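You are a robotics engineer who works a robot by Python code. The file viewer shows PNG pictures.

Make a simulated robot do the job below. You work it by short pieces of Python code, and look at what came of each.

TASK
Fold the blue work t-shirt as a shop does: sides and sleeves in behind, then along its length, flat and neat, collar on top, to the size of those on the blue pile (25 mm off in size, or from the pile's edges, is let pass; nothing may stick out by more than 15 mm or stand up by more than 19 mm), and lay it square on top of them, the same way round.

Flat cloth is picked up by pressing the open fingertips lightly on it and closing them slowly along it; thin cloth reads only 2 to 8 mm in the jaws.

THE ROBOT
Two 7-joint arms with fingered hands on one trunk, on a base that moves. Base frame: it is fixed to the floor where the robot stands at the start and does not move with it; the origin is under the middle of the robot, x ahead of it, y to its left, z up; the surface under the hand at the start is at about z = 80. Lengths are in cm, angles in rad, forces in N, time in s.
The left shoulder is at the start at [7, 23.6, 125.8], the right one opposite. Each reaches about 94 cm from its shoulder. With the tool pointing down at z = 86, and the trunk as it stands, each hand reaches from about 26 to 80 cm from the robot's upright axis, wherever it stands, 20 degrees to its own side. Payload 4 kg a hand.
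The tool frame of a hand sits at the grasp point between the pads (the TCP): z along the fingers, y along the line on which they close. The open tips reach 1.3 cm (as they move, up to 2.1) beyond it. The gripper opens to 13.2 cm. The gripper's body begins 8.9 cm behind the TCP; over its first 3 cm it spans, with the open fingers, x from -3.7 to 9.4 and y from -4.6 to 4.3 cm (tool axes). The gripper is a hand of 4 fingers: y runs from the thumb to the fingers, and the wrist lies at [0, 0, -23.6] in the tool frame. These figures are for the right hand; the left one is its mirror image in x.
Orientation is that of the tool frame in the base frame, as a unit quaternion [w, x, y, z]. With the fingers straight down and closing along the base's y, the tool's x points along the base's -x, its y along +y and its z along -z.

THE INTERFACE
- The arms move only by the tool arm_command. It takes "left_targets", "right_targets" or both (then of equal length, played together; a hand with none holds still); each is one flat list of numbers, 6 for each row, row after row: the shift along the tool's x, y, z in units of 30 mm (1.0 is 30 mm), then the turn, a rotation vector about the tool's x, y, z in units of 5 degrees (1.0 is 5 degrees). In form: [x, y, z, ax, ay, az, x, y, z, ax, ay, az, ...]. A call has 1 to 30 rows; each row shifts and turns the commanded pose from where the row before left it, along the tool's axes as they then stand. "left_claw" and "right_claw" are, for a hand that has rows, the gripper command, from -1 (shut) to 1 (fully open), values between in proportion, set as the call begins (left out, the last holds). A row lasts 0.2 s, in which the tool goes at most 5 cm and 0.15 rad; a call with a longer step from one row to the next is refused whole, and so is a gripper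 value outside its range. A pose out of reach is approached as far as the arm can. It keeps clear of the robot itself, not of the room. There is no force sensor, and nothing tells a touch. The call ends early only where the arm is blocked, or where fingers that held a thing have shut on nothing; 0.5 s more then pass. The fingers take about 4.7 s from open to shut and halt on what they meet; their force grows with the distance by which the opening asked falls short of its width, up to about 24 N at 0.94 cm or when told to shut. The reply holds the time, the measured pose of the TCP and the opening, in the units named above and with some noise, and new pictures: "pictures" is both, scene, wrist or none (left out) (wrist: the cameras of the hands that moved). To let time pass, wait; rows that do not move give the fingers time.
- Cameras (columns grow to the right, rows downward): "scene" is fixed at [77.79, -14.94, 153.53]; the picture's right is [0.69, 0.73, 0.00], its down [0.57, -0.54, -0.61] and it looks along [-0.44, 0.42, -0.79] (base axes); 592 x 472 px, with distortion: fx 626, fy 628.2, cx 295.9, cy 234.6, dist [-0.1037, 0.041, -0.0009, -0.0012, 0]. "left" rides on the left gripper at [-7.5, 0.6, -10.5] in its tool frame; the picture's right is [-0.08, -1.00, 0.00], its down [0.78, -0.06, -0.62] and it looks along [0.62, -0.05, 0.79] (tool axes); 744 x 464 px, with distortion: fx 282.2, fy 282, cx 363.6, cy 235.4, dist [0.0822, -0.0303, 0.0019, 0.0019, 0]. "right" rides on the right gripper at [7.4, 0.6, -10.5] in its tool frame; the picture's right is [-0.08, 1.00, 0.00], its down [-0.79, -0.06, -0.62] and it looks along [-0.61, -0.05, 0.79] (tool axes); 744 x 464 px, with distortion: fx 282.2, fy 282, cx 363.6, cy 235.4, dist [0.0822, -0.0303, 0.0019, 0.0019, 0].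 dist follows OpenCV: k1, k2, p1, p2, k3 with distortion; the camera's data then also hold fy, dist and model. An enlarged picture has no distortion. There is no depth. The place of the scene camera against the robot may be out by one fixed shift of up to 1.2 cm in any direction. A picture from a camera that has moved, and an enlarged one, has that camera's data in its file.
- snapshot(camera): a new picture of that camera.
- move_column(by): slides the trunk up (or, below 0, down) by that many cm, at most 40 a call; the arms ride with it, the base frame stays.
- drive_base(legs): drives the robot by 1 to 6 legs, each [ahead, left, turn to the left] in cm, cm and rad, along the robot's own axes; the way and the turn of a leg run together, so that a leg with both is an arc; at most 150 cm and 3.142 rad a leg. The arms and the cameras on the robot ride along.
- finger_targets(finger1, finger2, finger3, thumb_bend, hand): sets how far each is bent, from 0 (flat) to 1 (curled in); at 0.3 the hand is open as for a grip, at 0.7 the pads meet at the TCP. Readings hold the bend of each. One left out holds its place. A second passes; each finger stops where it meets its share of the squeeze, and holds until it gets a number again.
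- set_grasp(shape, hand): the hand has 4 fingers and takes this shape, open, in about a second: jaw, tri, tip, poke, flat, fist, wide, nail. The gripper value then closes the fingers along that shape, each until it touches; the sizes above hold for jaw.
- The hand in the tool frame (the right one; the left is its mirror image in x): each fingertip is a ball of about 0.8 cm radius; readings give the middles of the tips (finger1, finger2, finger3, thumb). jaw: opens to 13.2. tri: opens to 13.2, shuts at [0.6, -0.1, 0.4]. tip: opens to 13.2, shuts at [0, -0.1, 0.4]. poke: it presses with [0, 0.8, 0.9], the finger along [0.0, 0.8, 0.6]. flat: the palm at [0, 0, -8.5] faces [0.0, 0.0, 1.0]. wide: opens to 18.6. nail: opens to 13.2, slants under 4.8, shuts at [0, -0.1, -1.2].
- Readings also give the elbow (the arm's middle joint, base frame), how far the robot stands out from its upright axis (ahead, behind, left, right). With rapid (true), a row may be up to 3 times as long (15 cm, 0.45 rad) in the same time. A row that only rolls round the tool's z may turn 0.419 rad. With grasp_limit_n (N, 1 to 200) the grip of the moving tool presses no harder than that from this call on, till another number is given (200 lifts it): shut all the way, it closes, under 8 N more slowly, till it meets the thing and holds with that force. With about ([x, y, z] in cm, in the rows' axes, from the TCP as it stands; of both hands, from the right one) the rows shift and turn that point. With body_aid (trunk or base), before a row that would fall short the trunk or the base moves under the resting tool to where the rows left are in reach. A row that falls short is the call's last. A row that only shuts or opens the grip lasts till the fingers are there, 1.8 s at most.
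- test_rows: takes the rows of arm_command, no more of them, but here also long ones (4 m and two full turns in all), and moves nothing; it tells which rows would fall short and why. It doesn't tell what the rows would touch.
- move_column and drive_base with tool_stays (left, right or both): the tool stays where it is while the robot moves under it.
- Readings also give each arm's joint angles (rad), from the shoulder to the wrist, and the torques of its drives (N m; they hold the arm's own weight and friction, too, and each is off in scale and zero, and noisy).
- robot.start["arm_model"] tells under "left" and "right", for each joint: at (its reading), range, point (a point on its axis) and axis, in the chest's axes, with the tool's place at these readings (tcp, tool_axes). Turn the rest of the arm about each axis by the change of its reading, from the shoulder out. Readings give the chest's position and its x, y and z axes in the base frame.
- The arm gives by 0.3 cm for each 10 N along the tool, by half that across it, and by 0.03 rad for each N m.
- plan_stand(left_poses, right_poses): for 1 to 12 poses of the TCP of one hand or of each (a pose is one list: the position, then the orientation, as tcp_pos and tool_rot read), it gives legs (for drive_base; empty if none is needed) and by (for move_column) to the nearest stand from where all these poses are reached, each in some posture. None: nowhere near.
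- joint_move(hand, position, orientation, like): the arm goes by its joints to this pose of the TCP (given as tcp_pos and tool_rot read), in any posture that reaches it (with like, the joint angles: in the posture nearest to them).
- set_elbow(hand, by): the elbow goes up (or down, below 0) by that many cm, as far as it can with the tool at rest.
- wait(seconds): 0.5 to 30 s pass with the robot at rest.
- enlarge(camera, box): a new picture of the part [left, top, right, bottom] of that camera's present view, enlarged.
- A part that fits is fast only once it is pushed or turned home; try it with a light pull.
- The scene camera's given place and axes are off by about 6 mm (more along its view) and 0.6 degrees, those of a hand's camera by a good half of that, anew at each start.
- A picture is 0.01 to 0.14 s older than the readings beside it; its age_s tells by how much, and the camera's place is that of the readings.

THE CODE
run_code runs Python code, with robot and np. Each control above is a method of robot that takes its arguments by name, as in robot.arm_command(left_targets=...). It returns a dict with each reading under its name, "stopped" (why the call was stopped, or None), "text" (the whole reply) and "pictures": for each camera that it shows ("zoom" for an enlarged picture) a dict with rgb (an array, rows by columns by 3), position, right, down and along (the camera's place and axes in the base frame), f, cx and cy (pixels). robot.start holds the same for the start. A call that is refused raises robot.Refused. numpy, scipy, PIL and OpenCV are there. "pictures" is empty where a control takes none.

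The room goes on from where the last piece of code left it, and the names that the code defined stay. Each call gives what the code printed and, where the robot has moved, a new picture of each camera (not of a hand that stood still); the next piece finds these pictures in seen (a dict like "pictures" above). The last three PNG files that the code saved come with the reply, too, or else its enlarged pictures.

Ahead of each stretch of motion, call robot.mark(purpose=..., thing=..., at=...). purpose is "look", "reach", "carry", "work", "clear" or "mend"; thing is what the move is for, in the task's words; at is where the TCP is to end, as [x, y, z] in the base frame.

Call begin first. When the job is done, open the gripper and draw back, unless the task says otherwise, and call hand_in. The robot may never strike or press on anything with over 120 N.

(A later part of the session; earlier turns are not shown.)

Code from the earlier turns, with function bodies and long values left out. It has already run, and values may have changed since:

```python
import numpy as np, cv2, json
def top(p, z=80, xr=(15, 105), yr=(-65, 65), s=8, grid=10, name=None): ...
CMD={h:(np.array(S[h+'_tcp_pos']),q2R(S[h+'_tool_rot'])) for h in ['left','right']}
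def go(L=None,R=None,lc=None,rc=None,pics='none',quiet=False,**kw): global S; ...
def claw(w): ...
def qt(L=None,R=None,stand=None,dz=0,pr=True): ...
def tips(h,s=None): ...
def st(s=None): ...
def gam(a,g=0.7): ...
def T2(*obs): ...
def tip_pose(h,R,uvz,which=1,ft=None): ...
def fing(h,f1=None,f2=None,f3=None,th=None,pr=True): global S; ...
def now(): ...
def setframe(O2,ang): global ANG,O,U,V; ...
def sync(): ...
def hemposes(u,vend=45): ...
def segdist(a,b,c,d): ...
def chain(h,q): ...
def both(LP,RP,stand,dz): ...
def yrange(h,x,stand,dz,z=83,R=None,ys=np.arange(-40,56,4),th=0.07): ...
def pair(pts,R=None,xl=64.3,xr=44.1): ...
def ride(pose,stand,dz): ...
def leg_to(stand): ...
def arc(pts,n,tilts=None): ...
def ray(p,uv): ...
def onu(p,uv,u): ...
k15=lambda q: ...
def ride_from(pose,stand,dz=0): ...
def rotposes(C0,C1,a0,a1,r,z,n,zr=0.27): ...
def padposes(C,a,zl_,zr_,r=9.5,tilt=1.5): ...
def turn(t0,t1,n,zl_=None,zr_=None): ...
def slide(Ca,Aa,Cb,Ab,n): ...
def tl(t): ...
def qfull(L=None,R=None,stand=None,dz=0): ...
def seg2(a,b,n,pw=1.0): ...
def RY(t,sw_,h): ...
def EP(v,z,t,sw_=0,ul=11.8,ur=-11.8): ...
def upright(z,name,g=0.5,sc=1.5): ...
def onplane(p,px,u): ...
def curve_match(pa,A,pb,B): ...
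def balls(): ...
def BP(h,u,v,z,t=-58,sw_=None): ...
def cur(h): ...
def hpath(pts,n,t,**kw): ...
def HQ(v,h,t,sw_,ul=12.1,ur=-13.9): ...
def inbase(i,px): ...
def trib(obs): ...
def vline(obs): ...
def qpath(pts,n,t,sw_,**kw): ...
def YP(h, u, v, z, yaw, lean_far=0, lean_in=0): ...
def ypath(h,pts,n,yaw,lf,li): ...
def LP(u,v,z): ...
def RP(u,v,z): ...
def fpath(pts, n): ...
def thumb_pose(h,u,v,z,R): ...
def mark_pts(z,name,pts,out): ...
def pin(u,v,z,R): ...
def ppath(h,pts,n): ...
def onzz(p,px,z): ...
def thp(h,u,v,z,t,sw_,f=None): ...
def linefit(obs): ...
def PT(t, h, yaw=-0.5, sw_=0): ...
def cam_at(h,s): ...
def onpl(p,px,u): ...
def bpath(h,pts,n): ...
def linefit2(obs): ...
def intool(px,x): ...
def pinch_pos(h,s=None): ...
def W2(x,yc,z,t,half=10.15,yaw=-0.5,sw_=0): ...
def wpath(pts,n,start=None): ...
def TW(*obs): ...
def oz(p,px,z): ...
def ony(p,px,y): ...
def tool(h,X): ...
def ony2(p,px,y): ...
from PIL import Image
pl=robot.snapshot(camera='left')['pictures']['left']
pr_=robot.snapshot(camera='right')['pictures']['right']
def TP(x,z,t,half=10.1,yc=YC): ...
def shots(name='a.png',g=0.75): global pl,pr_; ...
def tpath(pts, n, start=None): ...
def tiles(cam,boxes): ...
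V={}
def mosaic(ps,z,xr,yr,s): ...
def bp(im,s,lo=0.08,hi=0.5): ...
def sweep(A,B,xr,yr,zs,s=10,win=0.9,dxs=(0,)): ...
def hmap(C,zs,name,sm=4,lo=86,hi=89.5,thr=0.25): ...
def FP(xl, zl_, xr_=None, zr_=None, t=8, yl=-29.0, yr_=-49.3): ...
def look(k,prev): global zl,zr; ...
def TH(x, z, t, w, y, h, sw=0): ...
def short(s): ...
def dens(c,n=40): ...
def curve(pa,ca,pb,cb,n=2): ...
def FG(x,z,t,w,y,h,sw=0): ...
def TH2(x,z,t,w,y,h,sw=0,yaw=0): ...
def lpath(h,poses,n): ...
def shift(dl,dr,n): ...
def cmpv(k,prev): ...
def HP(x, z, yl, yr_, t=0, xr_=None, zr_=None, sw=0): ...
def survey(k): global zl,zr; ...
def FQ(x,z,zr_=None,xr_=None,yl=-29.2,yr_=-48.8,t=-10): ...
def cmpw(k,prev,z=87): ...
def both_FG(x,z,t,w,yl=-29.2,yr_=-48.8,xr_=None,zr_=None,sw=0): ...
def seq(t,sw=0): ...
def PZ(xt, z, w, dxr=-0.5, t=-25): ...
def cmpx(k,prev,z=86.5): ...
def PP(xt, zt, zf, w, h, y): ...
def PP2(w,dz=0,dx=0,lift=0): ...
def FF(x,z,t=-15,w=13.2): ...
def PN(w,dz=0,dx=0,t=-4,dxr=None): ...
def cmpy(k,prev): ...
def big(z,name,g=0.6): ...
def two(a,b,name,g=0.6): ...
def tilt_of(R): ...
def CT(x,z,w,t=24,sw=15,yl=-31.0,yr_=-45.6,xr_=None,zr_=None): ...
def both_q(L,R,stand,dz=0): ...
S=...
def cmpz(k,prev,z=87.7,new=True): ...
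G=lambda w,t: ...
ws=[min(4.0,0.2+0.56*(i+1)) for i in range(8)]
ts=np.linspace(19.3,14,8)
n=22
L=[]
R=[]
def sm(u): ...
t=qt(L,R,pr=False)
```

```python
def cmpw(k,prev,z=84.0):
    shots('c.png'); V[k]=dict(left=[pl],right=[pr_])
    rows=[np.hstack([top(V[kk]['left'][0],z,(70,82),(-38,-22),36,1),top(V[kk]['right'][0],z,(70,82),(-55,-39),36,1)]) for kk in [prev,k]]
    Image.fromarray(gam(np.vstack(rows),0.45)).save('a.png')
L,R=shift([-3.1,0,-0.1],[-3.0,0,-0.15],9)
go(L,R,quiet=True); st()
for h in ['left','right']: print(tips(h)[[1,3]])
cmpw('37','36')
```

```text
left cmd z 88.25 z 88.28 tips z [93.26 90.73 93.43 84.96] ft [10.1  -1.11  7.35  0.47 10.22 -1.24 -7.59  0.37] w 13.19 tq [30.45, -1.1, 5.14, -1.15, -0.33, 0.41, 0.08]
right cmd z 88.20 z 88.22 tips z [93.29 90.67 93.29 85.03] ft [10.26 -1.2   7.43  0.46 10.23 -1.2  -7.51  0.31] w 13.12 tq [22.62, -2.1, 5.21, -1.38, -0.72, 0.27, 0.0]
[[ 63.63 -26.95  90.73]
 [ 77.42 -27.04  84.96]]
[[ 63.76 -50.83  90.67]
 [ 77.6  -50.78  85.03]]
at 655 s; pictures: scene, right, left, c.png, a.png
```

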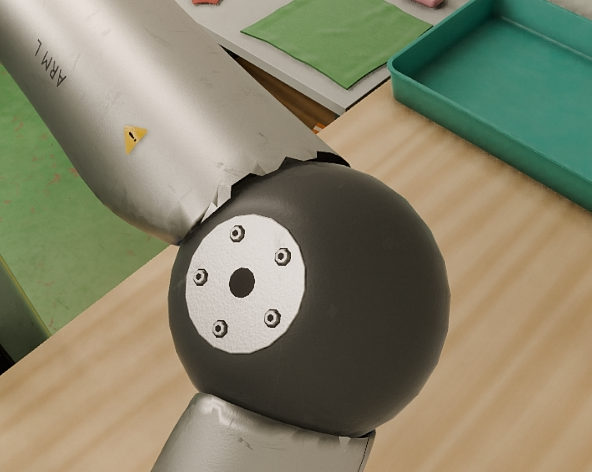

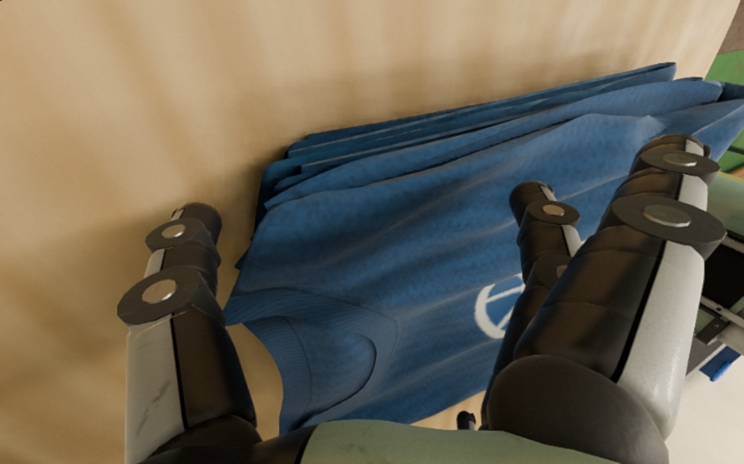

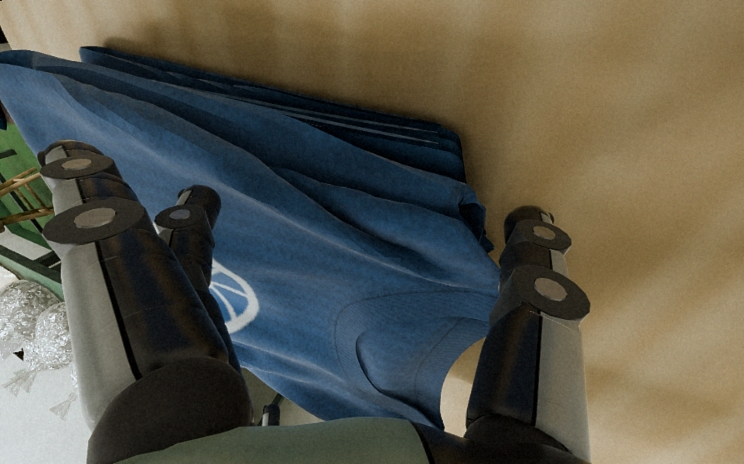

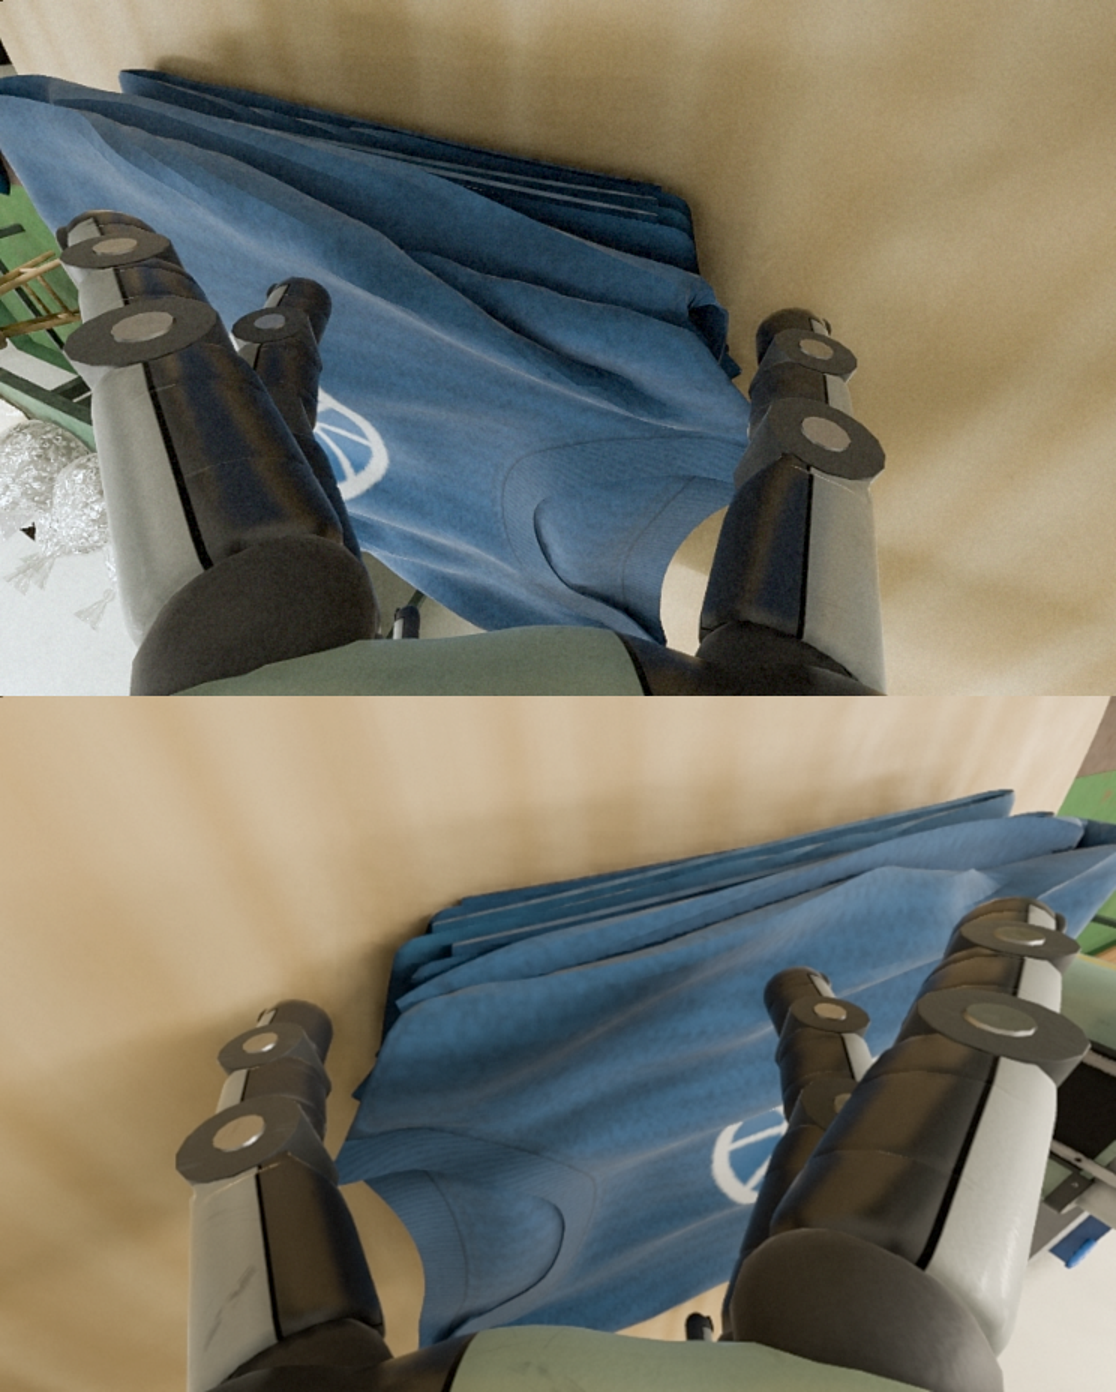

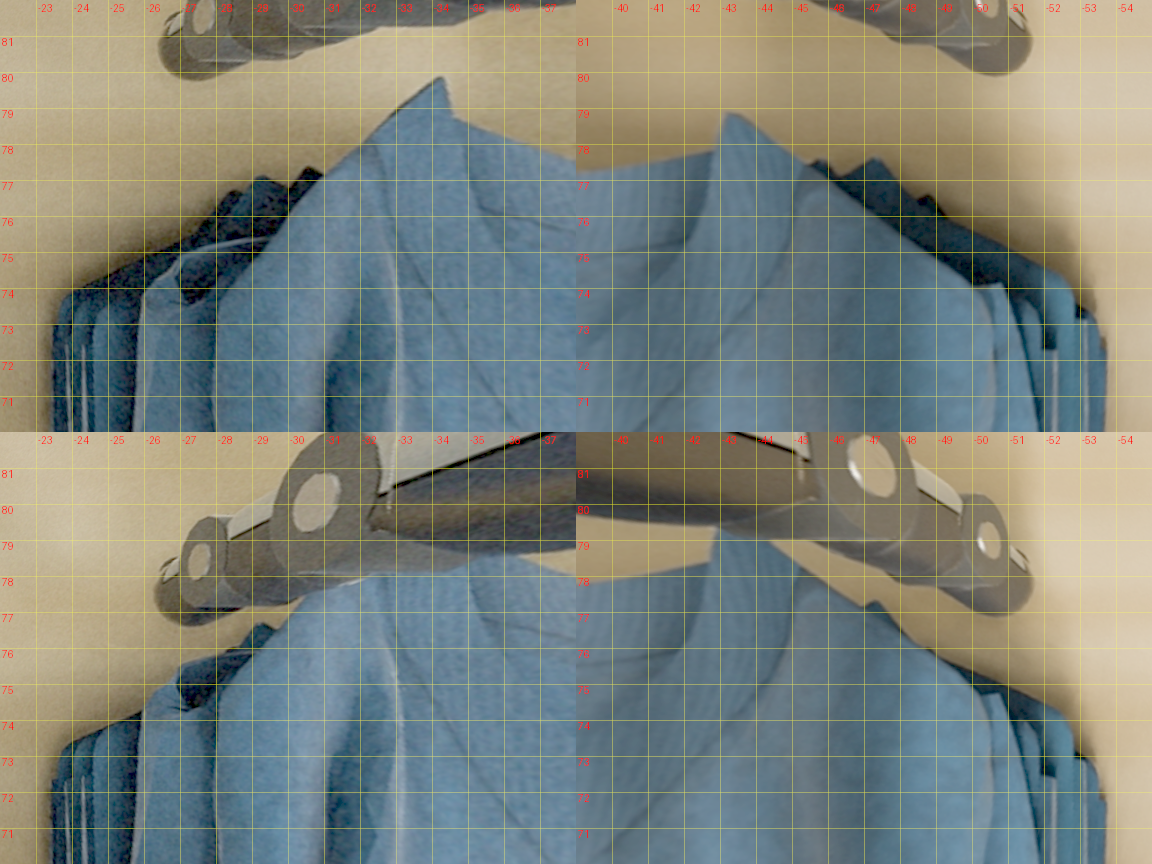

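```python
ks=['30','31','32','33','35','36','37']
rows=[]
for h,yr_r in [('left',(-34,-22)),('right',(-54,-42))]:
    rows.append(np.hstack([top(V[k][h][0],83.9,(71,81),yr_r,19,1) for k in ks]))
    rows.append(np.hstack([top(V[k][h][0],81.9,(71,81),yr_r,19,1) for k in ks]))
im=gam(np.vstack(rows),0.42); Image.fromarray(im).save('a.png')
for k in ks: print(k,[np.round(V[k][h][0]['position'],1).tolist() for h in ['left','right']])
z3=robot.enlarge(camera='left',box=[400,100,560,280])['pictures']['zoom']; z4=robot.enlarge(camera='right',box=[170,115,330,295])['pictures']['zoom']; two(z3,z4,'b.png',0.45)
```

```text
30 [[75.9, -21.1, 107.9], [75.7, -64.0, 107.9]]
31 [[79.1, -21.4, 97.8], [79.5, -55.4, 97.3]]
32 [[77.2, -21.0, 96.7], [77.4, -55.6, 96.1]]
33 [[79.5, -20.7, 97.2], [79.3, -56.0, 96.9]]
35 [[81.2, -20.5, 96.4], [80.6, -55.8, 95.9]]
36 [[77.3, -19.7, 98.2], [77.3, -58.2, 98.2]]
37 [[74.2, -19.6, 98.1], [74.3, -58.2, 98.0]]
at 655 s; pictures: a.png, b.png
```

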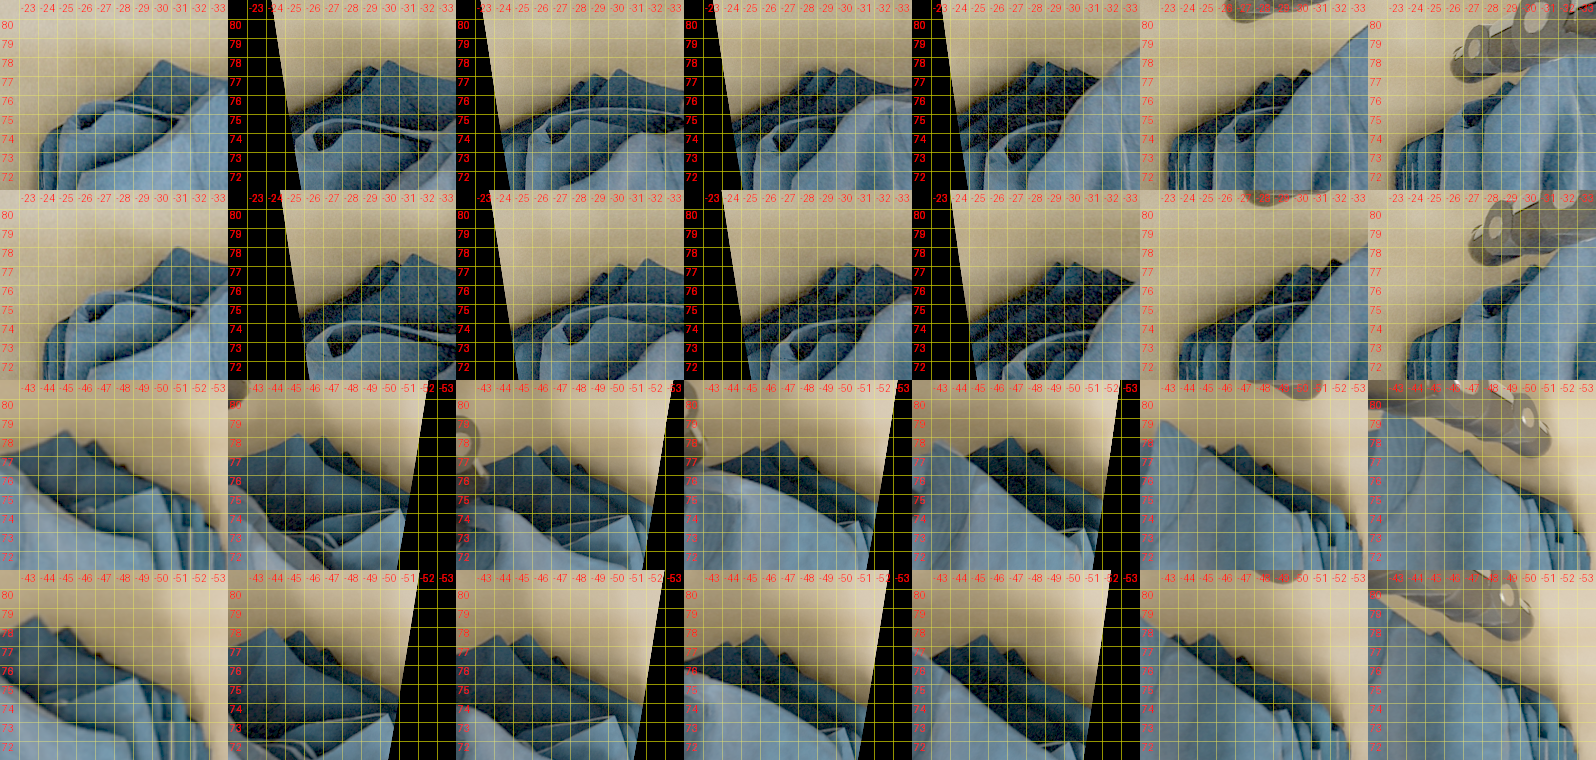

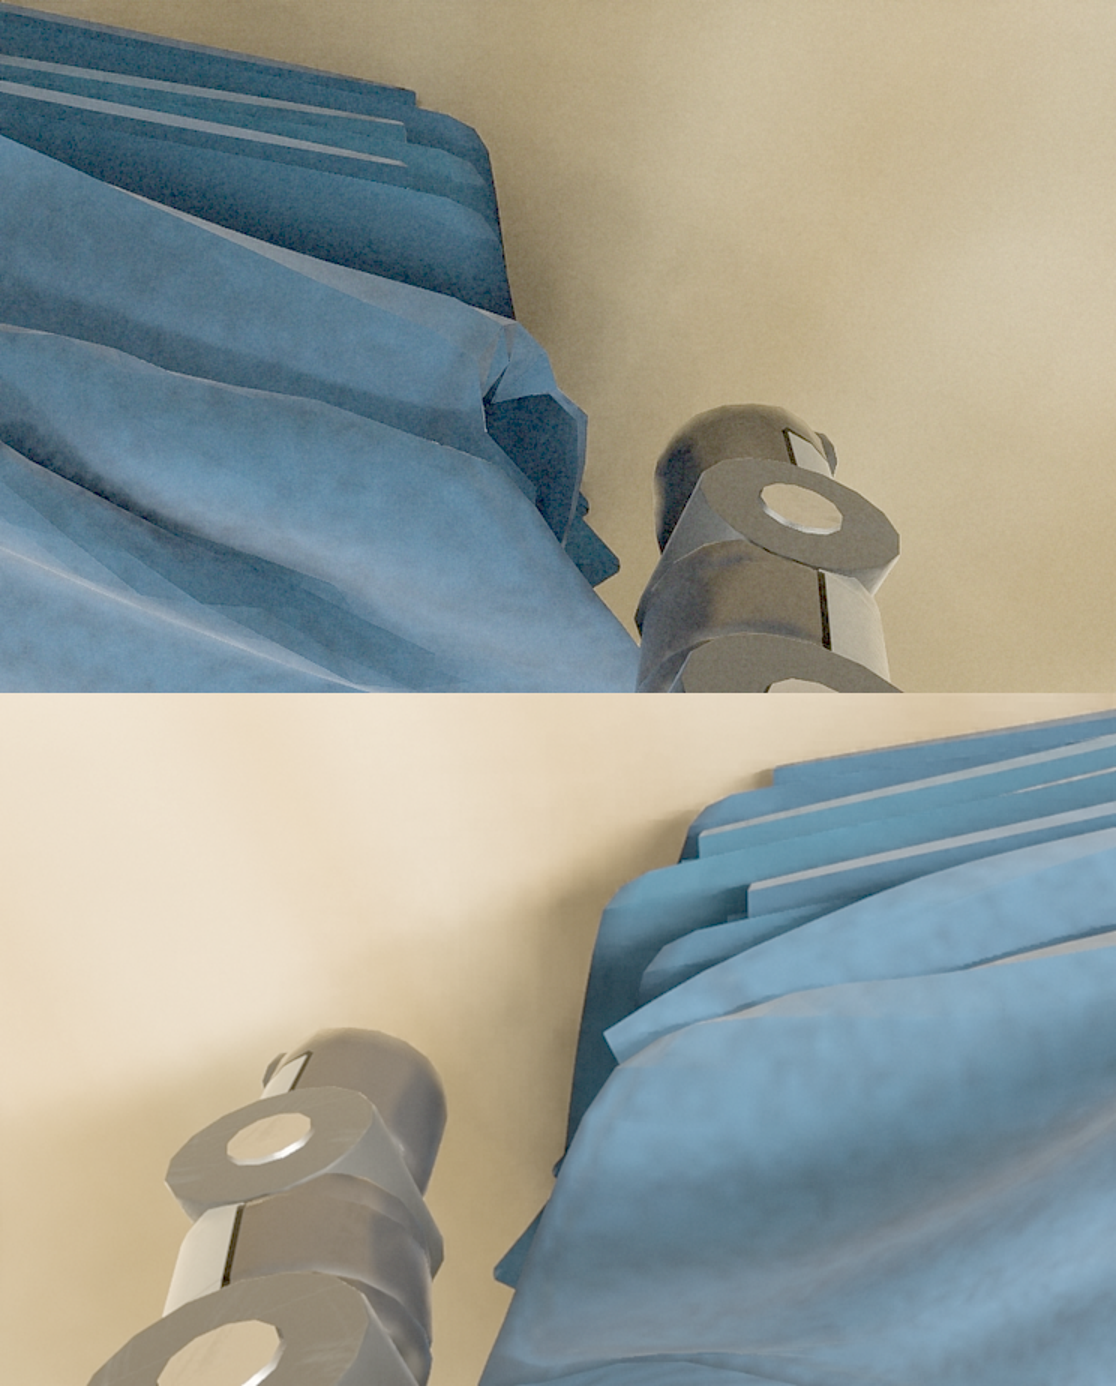

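```python
z3a,z4a=z3,z4
L,R=shift([-1.0,0,0],[-1.1,0,0],6)
go(L,R,quiet=True); st()
for h in ['left','right']: print(tips(h)[[1,3]])
shots('c.png'); V['38']=dict(left=[pl],right=[pr_])
z3=robot.enlarge(camera='left',box=[400,100,560,280])['pictures']['zoom']; z4=robot.enlarge(camera='right',box=[170,115,330,295])['pictures']['zoom']; two(z3,z4,'b.png',0.45)
rows=[np.hstack([top(a,85,(69,79),(-32,-22),48,1),top(b,85,(69,79),(-56,-46),48,1)]) for a,b in [(z3a,z4a),(z3,z4)]]
Image.fromarray(gam(np.vstack(rows),0.45)).save('a.png')
```

```text
left cmd z 88.25 z 88.33 tips z [93.32 90.79 93.49 85.03] ft [10.1  -1.11  7.35  0.47 10.22 -1.24 -7.61  0.33] w 13.12 tq [29.06, -1.04, 5.98, -0.49, -0.21, 0.63, -0.05]
right cmd z 88.20 z 88.19 tips z [93.28 90.65 93.27 84.99] ft [10.26 -1.2   7.43  0.46 10.23 -1.2  -7.51  0.31] w 13.12 tq [23.22, -1.63, 5.98, -0.76, -0.53, 0.16, 0.08]
[[ 62.69 -26.96  90.79]
 [ 76.5  -27.03  85.03]]
[[ 62.58 -50.81  90.65]
 [ 76.41 -50.8   84.99]]
at 657 s; pictures: scene, right, left, c.png, b.png, a.png
```

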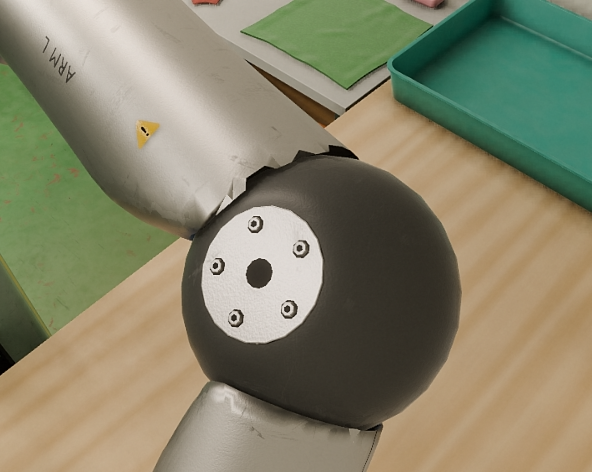

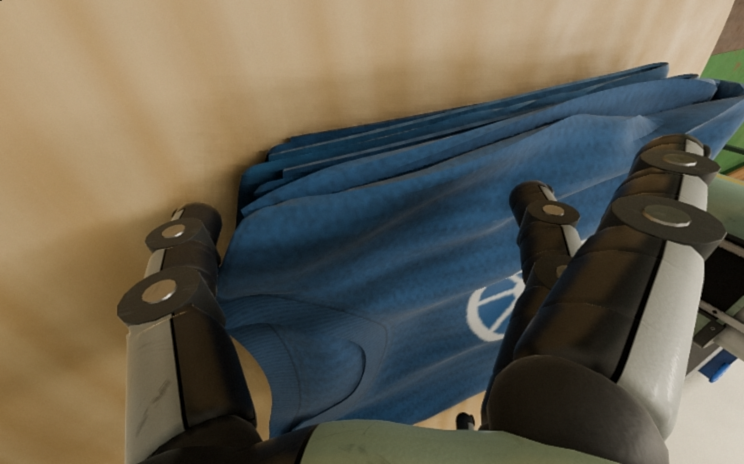

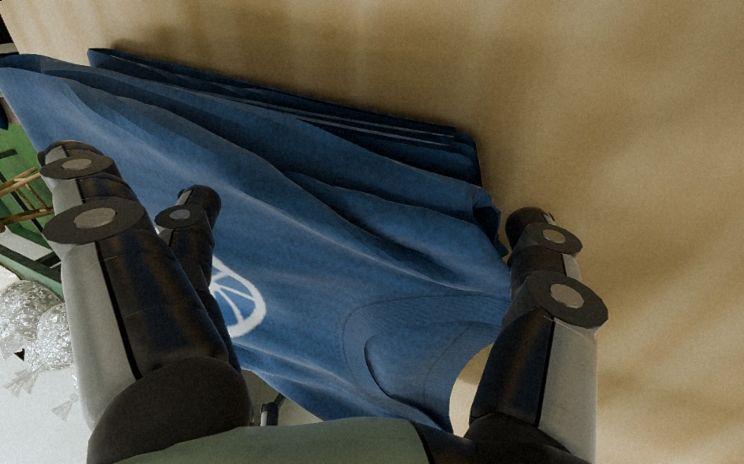

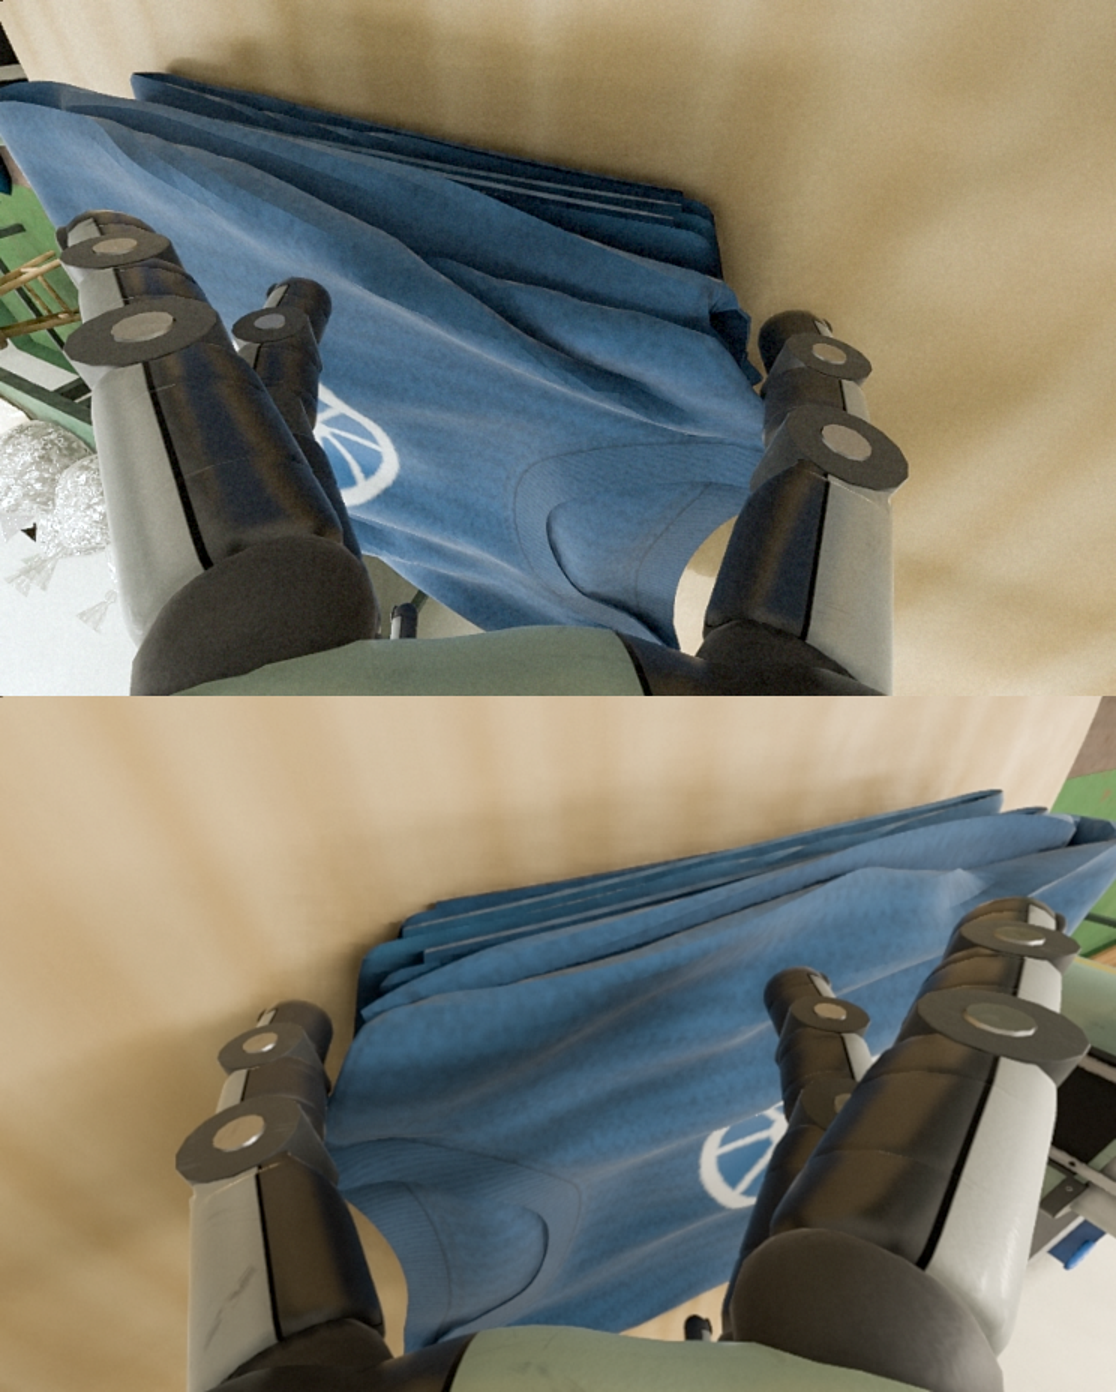

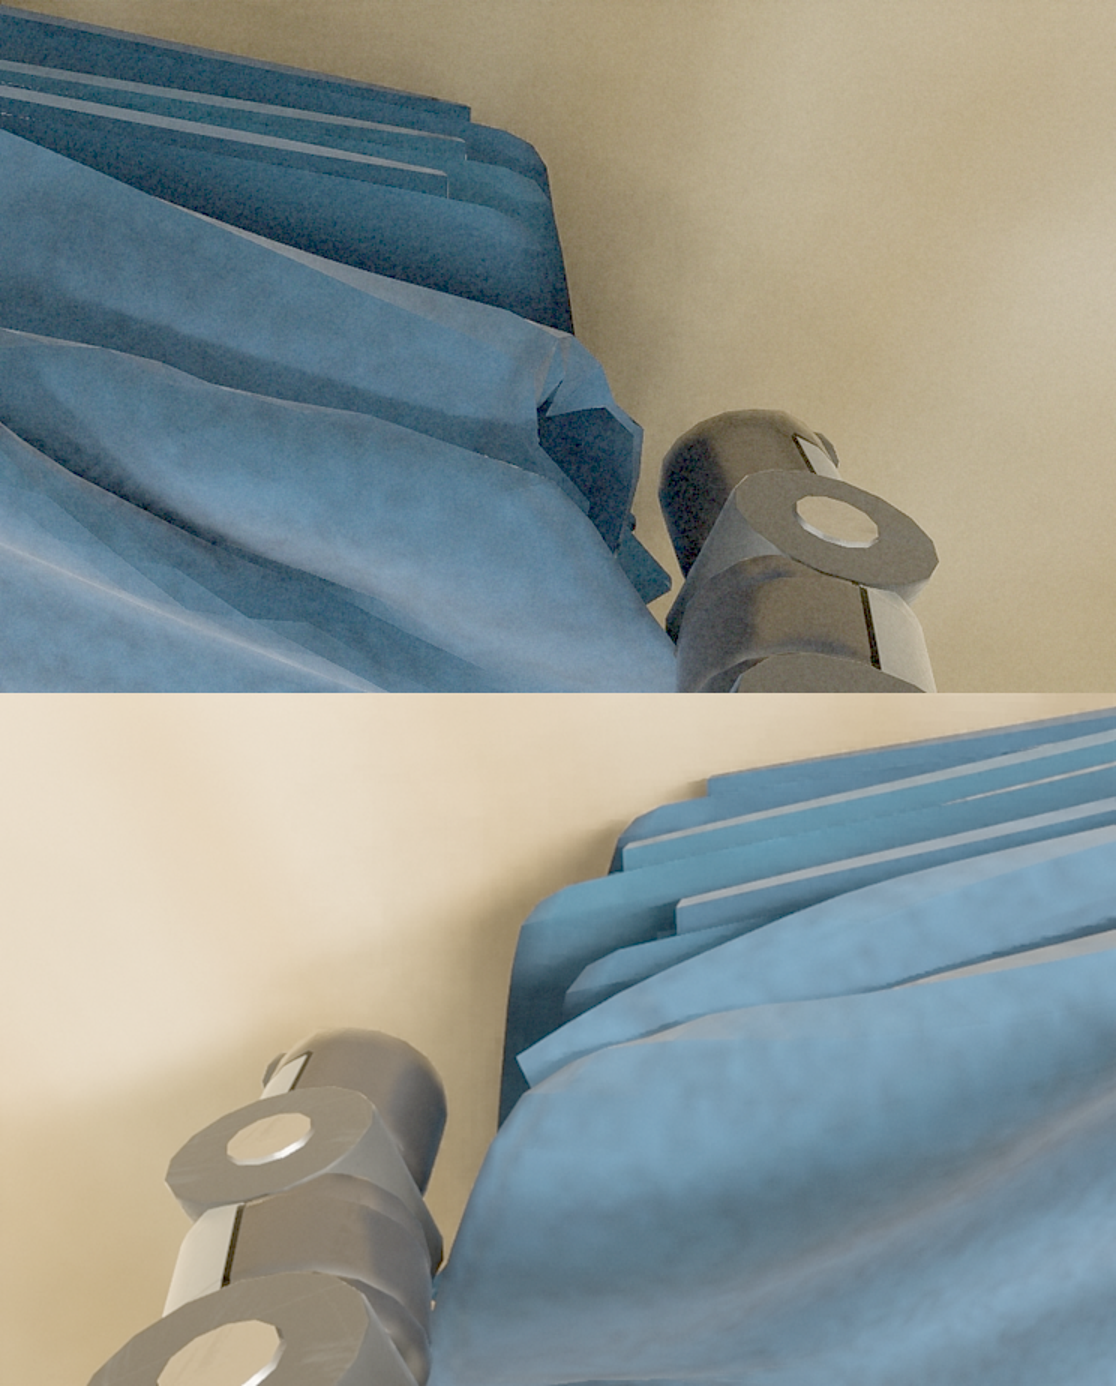

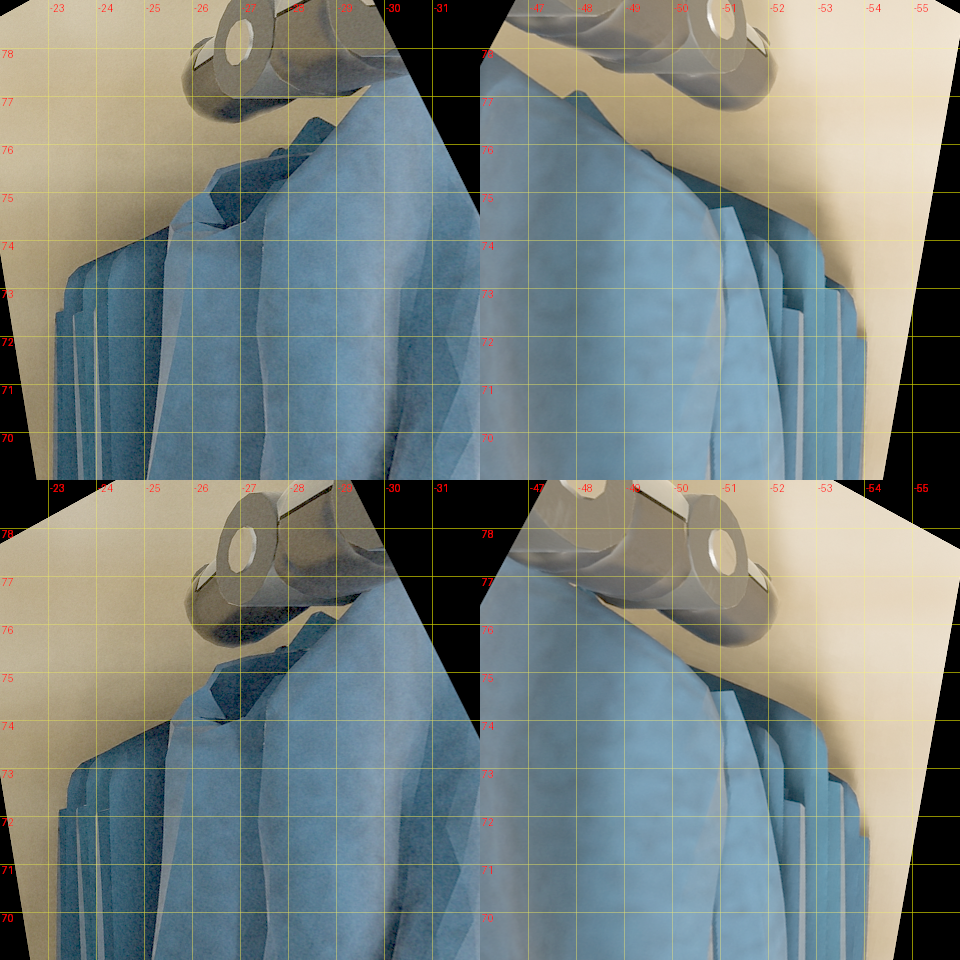

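```python
L,R=shift([-0.65,0,0],[-0.75,0,0],5)
go(L,R,quiet=True); st()
for h in ['left','right']: print(tips(h)[[1,3]])
shots('c.png'); V['39']=dict(left=[pl],right=[pr_])
z3=robot.enlarge(camera='left',box=[400,100,560,280])['pictures']['zoom']; z4=robot.enlarge(camera='right',box=[170,115,330,295])['pictures']['zoom']; two(z3,z4,'b.png',0.45)
rows=[np.hstack([top(a,84.3,(69,79),(-32,-22),48,1),top(b,84.3,(69,79),(-56,-46),48,1)]) for a,b in [(z3a,z4a),(z3,z4)]]
Image.fromarray(gam(np.vstack(rows),0.45)).save('a.png')
```

```text
left cmd z 88.25 z 88.33 tips z [93.29 90.77 93.47 85.03] ft [10.1  -1.11  7.35  0.47 10.22 -1.24 -7.45  0.42] w 13.18 tq [28.27, -1.03, 5.61, -0.13, -0.11, 0.78, -0.03]
right cmd z 88.20 z 88.20 tips z [93.27 90.65 93.27 85.01] ft [10.26 -1.2   7.43  0.46 10.23 -1.2  -7.51  0.31] w 13.12 tq [23.1, -1.65, 6.11, -0.66, -0.65, 0.28, 0.05]
[[ 62.06 -26.97  90.77]
 [ 75.7  -27.06  85.03]]
[[ 61.93 -50.84  90.65]
 [ 75.77 -50.79  85.01]]
at 658 s; pictures: scene, right, left, c.png, b.png, a.png
```

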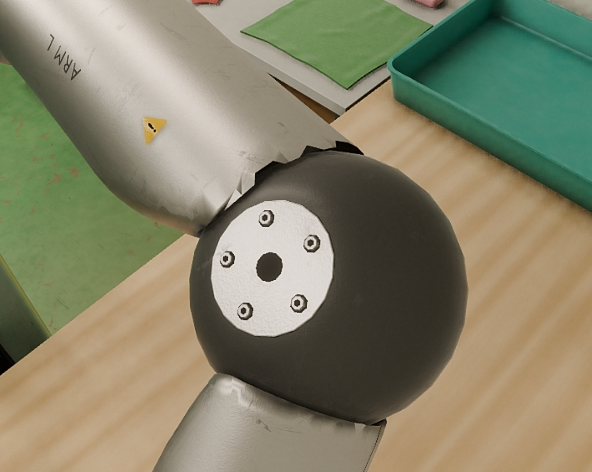

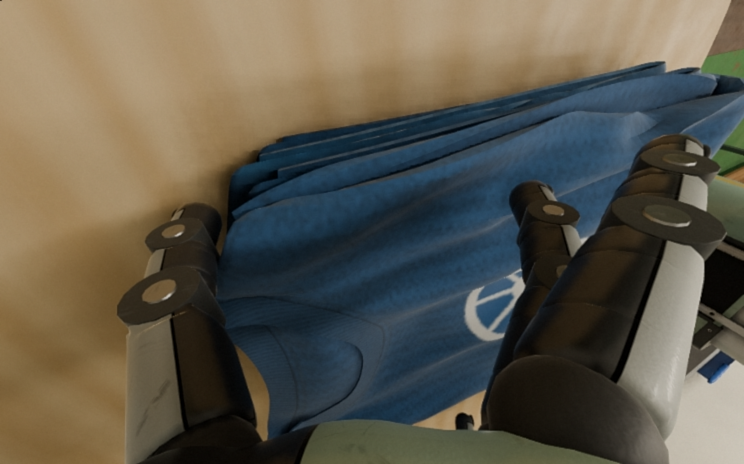

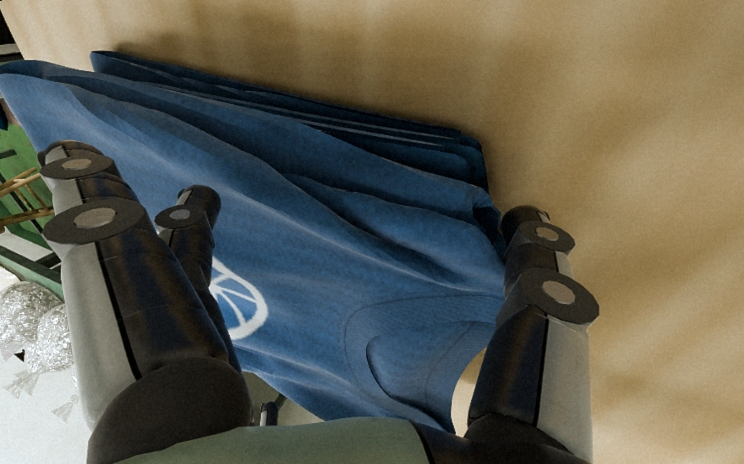

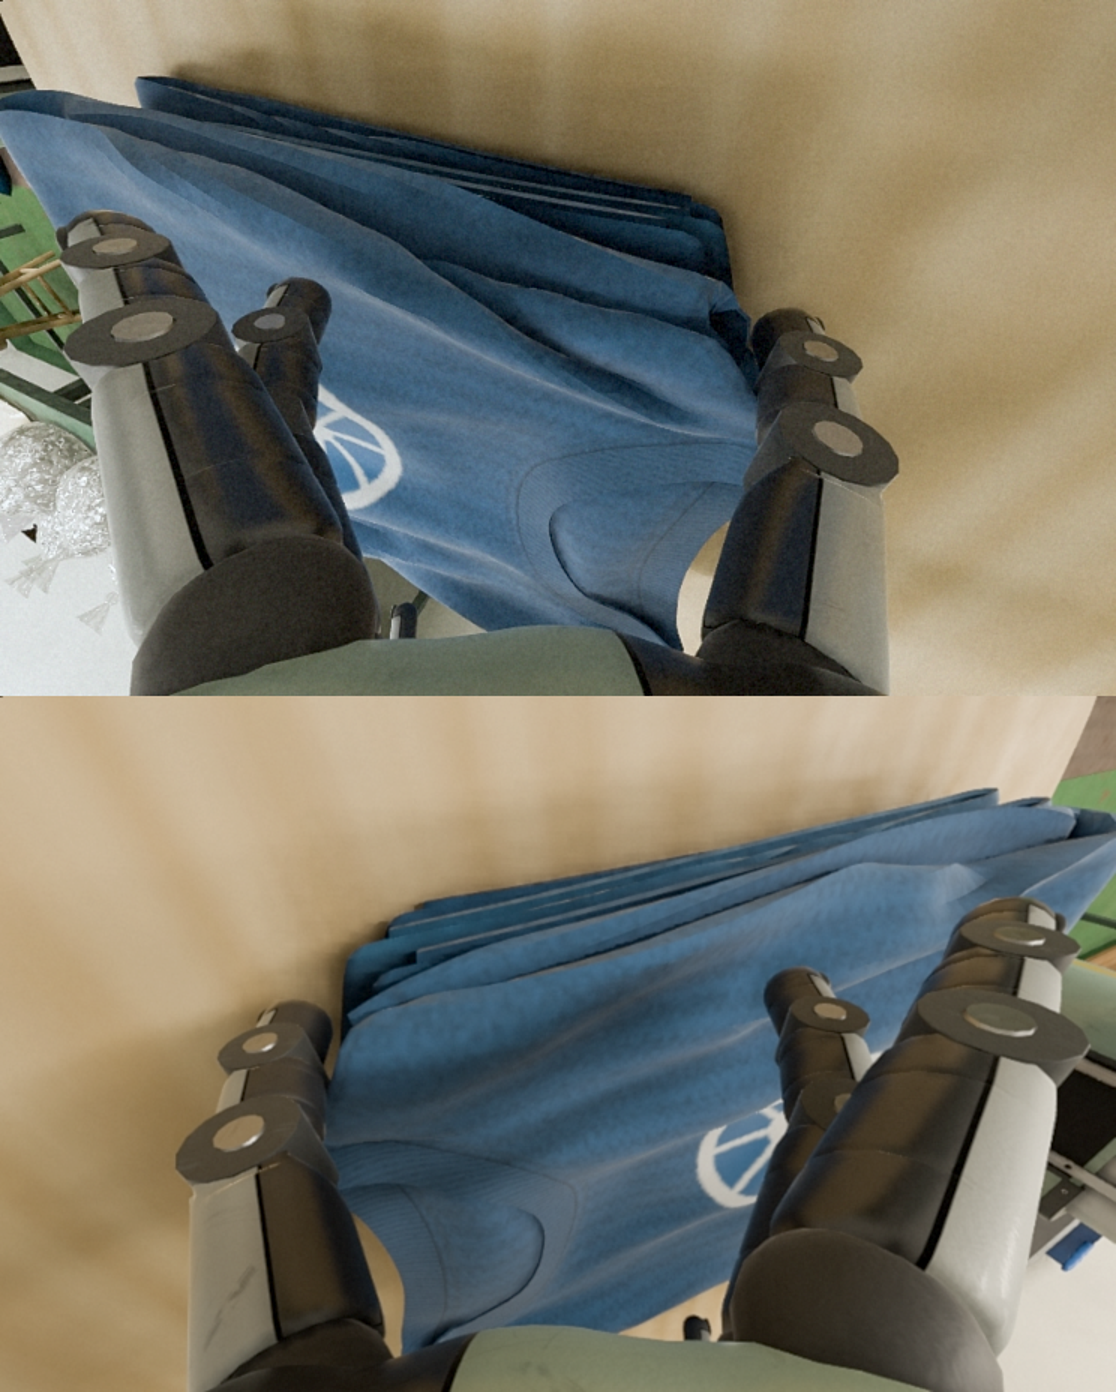

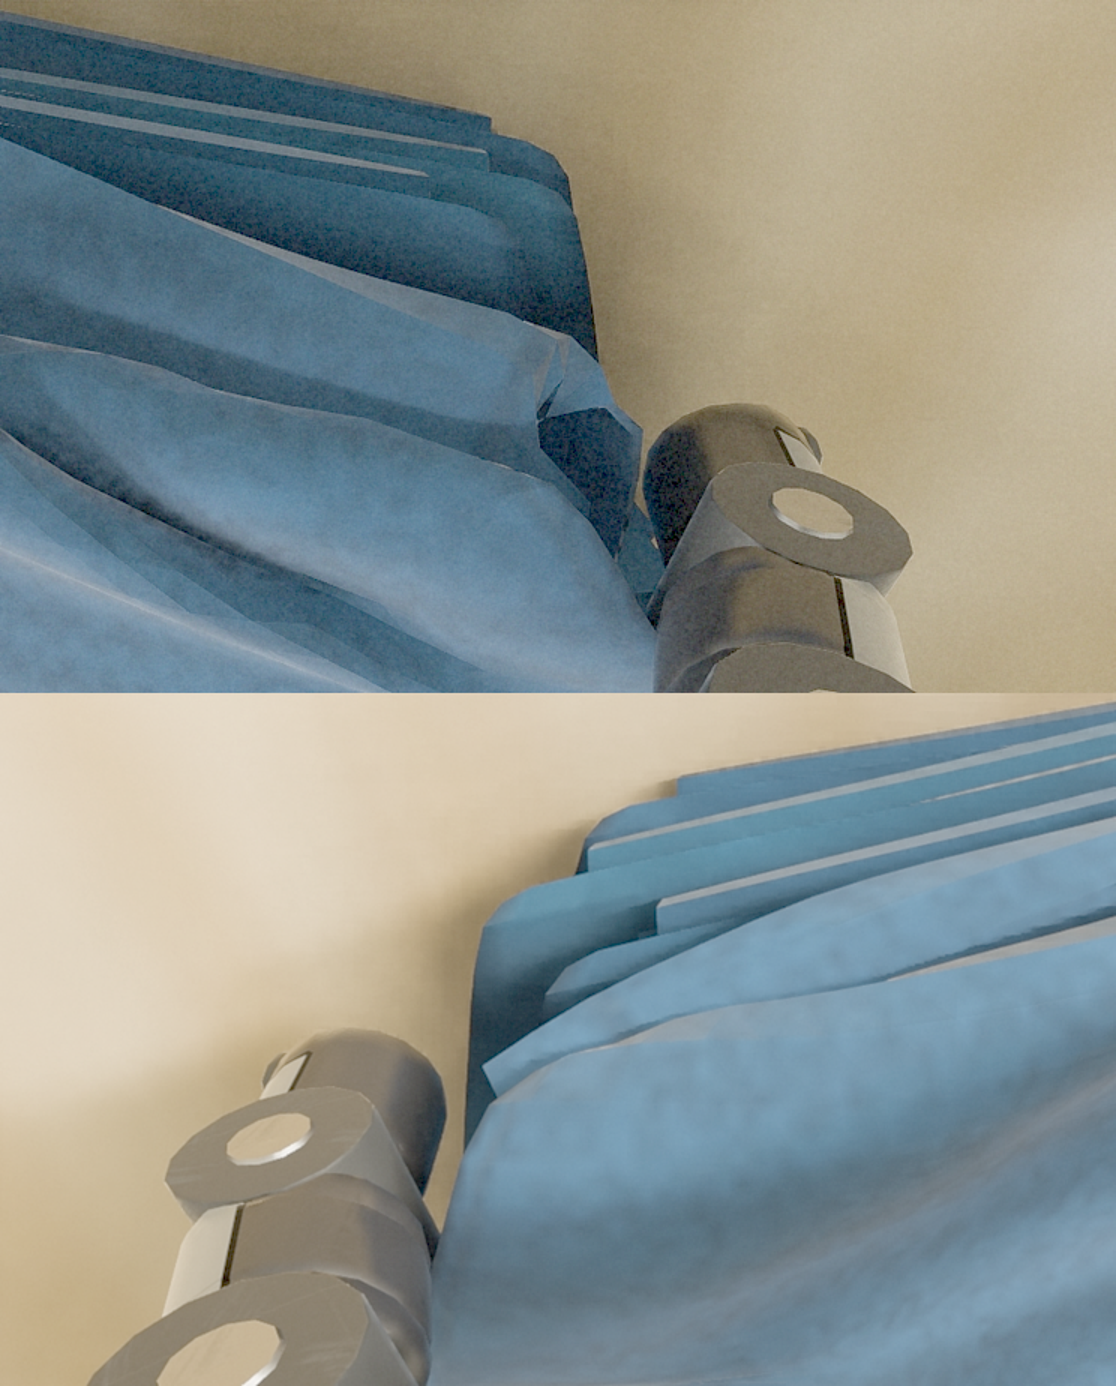

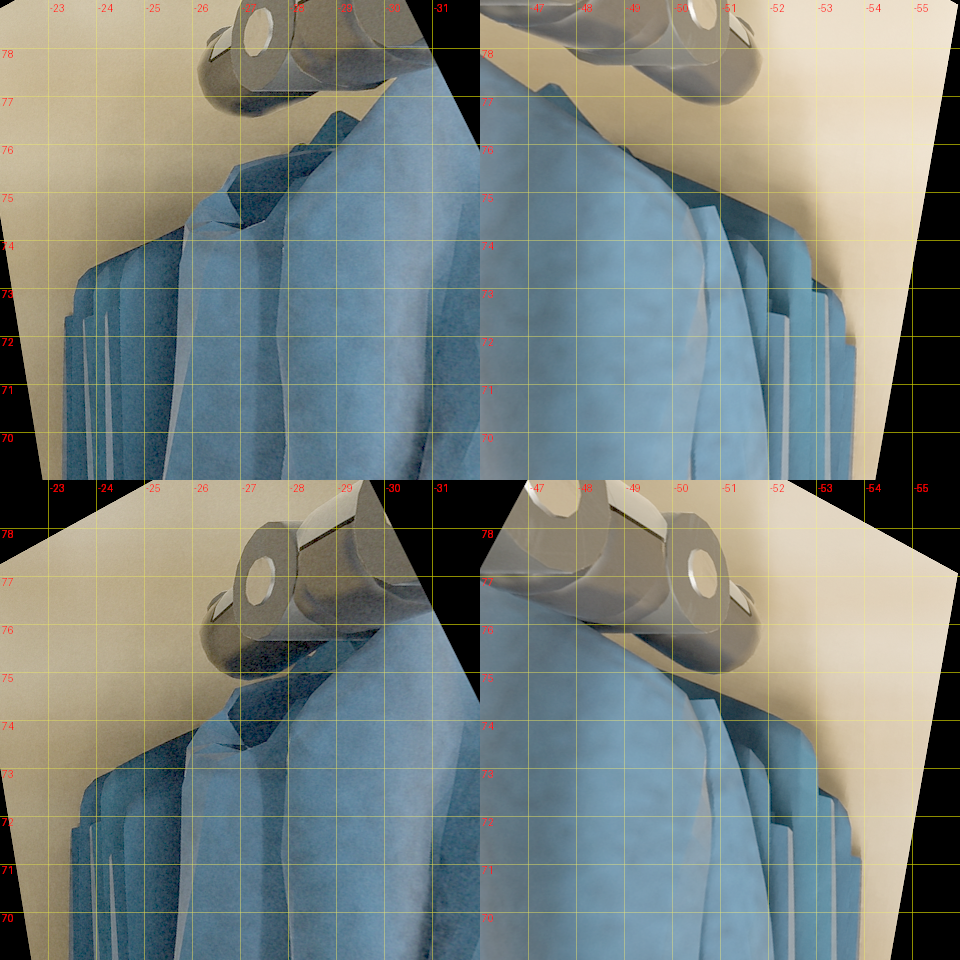

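```python
robot.mark(purpose='reach',thing='blue work t-shirt (top, to smooth the ridges)',at=[55,-39,97])
p1=[(CMD[h][0]+np.array([1.6,s*0.5,1.6]),CMD[h][1]) for h,s in [('left',1),('right',-1)]]
p2=TP(70.0,94.3,17,13.2); p3=TP(63,97,7,14); p4=TP(54.5,97,0,14)
L,R=tpath([p1,p2,p3,p4],20); t=qt(L,R,pr=False); print(t[:300])
print([np.round(l[0]+l[1]@np.array([0,-7.55,0.38]),1).tolist() for l in L[:12]])
if 'every row' in t:
    go(L,R,quiet=True); st(); print(S['left_elbow'])
    survey('40')
```

```text
every row is in reach
[[76.4, -26.8, 85.4], [77.1, -26.6, 86.1], [77.6, -26.4, 86.9], [77.9, -26.2, 88.0], [77.9, -26.1, 89.4], [77.5, -25.9, 90.8], [76.8, -25.7, 92.2], [75.9, -25.6, 93.3], [74.8, -25.4, 94.2], [73.5, -25.3, 94.8], [72.2, -25.1, 95.3], [70.8, -25.0, 95.6]]
left cmd z 97.00 z 97.06 tips z [98.2  96.61 98.33 96.67] ft [10.1  -1.11  7.35  0.47 10.22 -1.24 -7.67  0.37] w 13.19 tq [21.15, 0.67, 5.04, 0.82, 0.07, 0.07, 0.0]
right cmd z 97.00 z 96.96 tips z [98.21 96.53 98.2  96.62] ft [10.26 -1.2   7.43  0.46 10.23 -1.2  -7.51  0.31] w 13.12 tq [14.62, -3.57, 7.4, 1.79, 0.04, -0.06, 0.04]
[67.78, -3.3, 140.59]
at 663 s; pictures: scene, right, left, x2.png, c.png, a.png
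```

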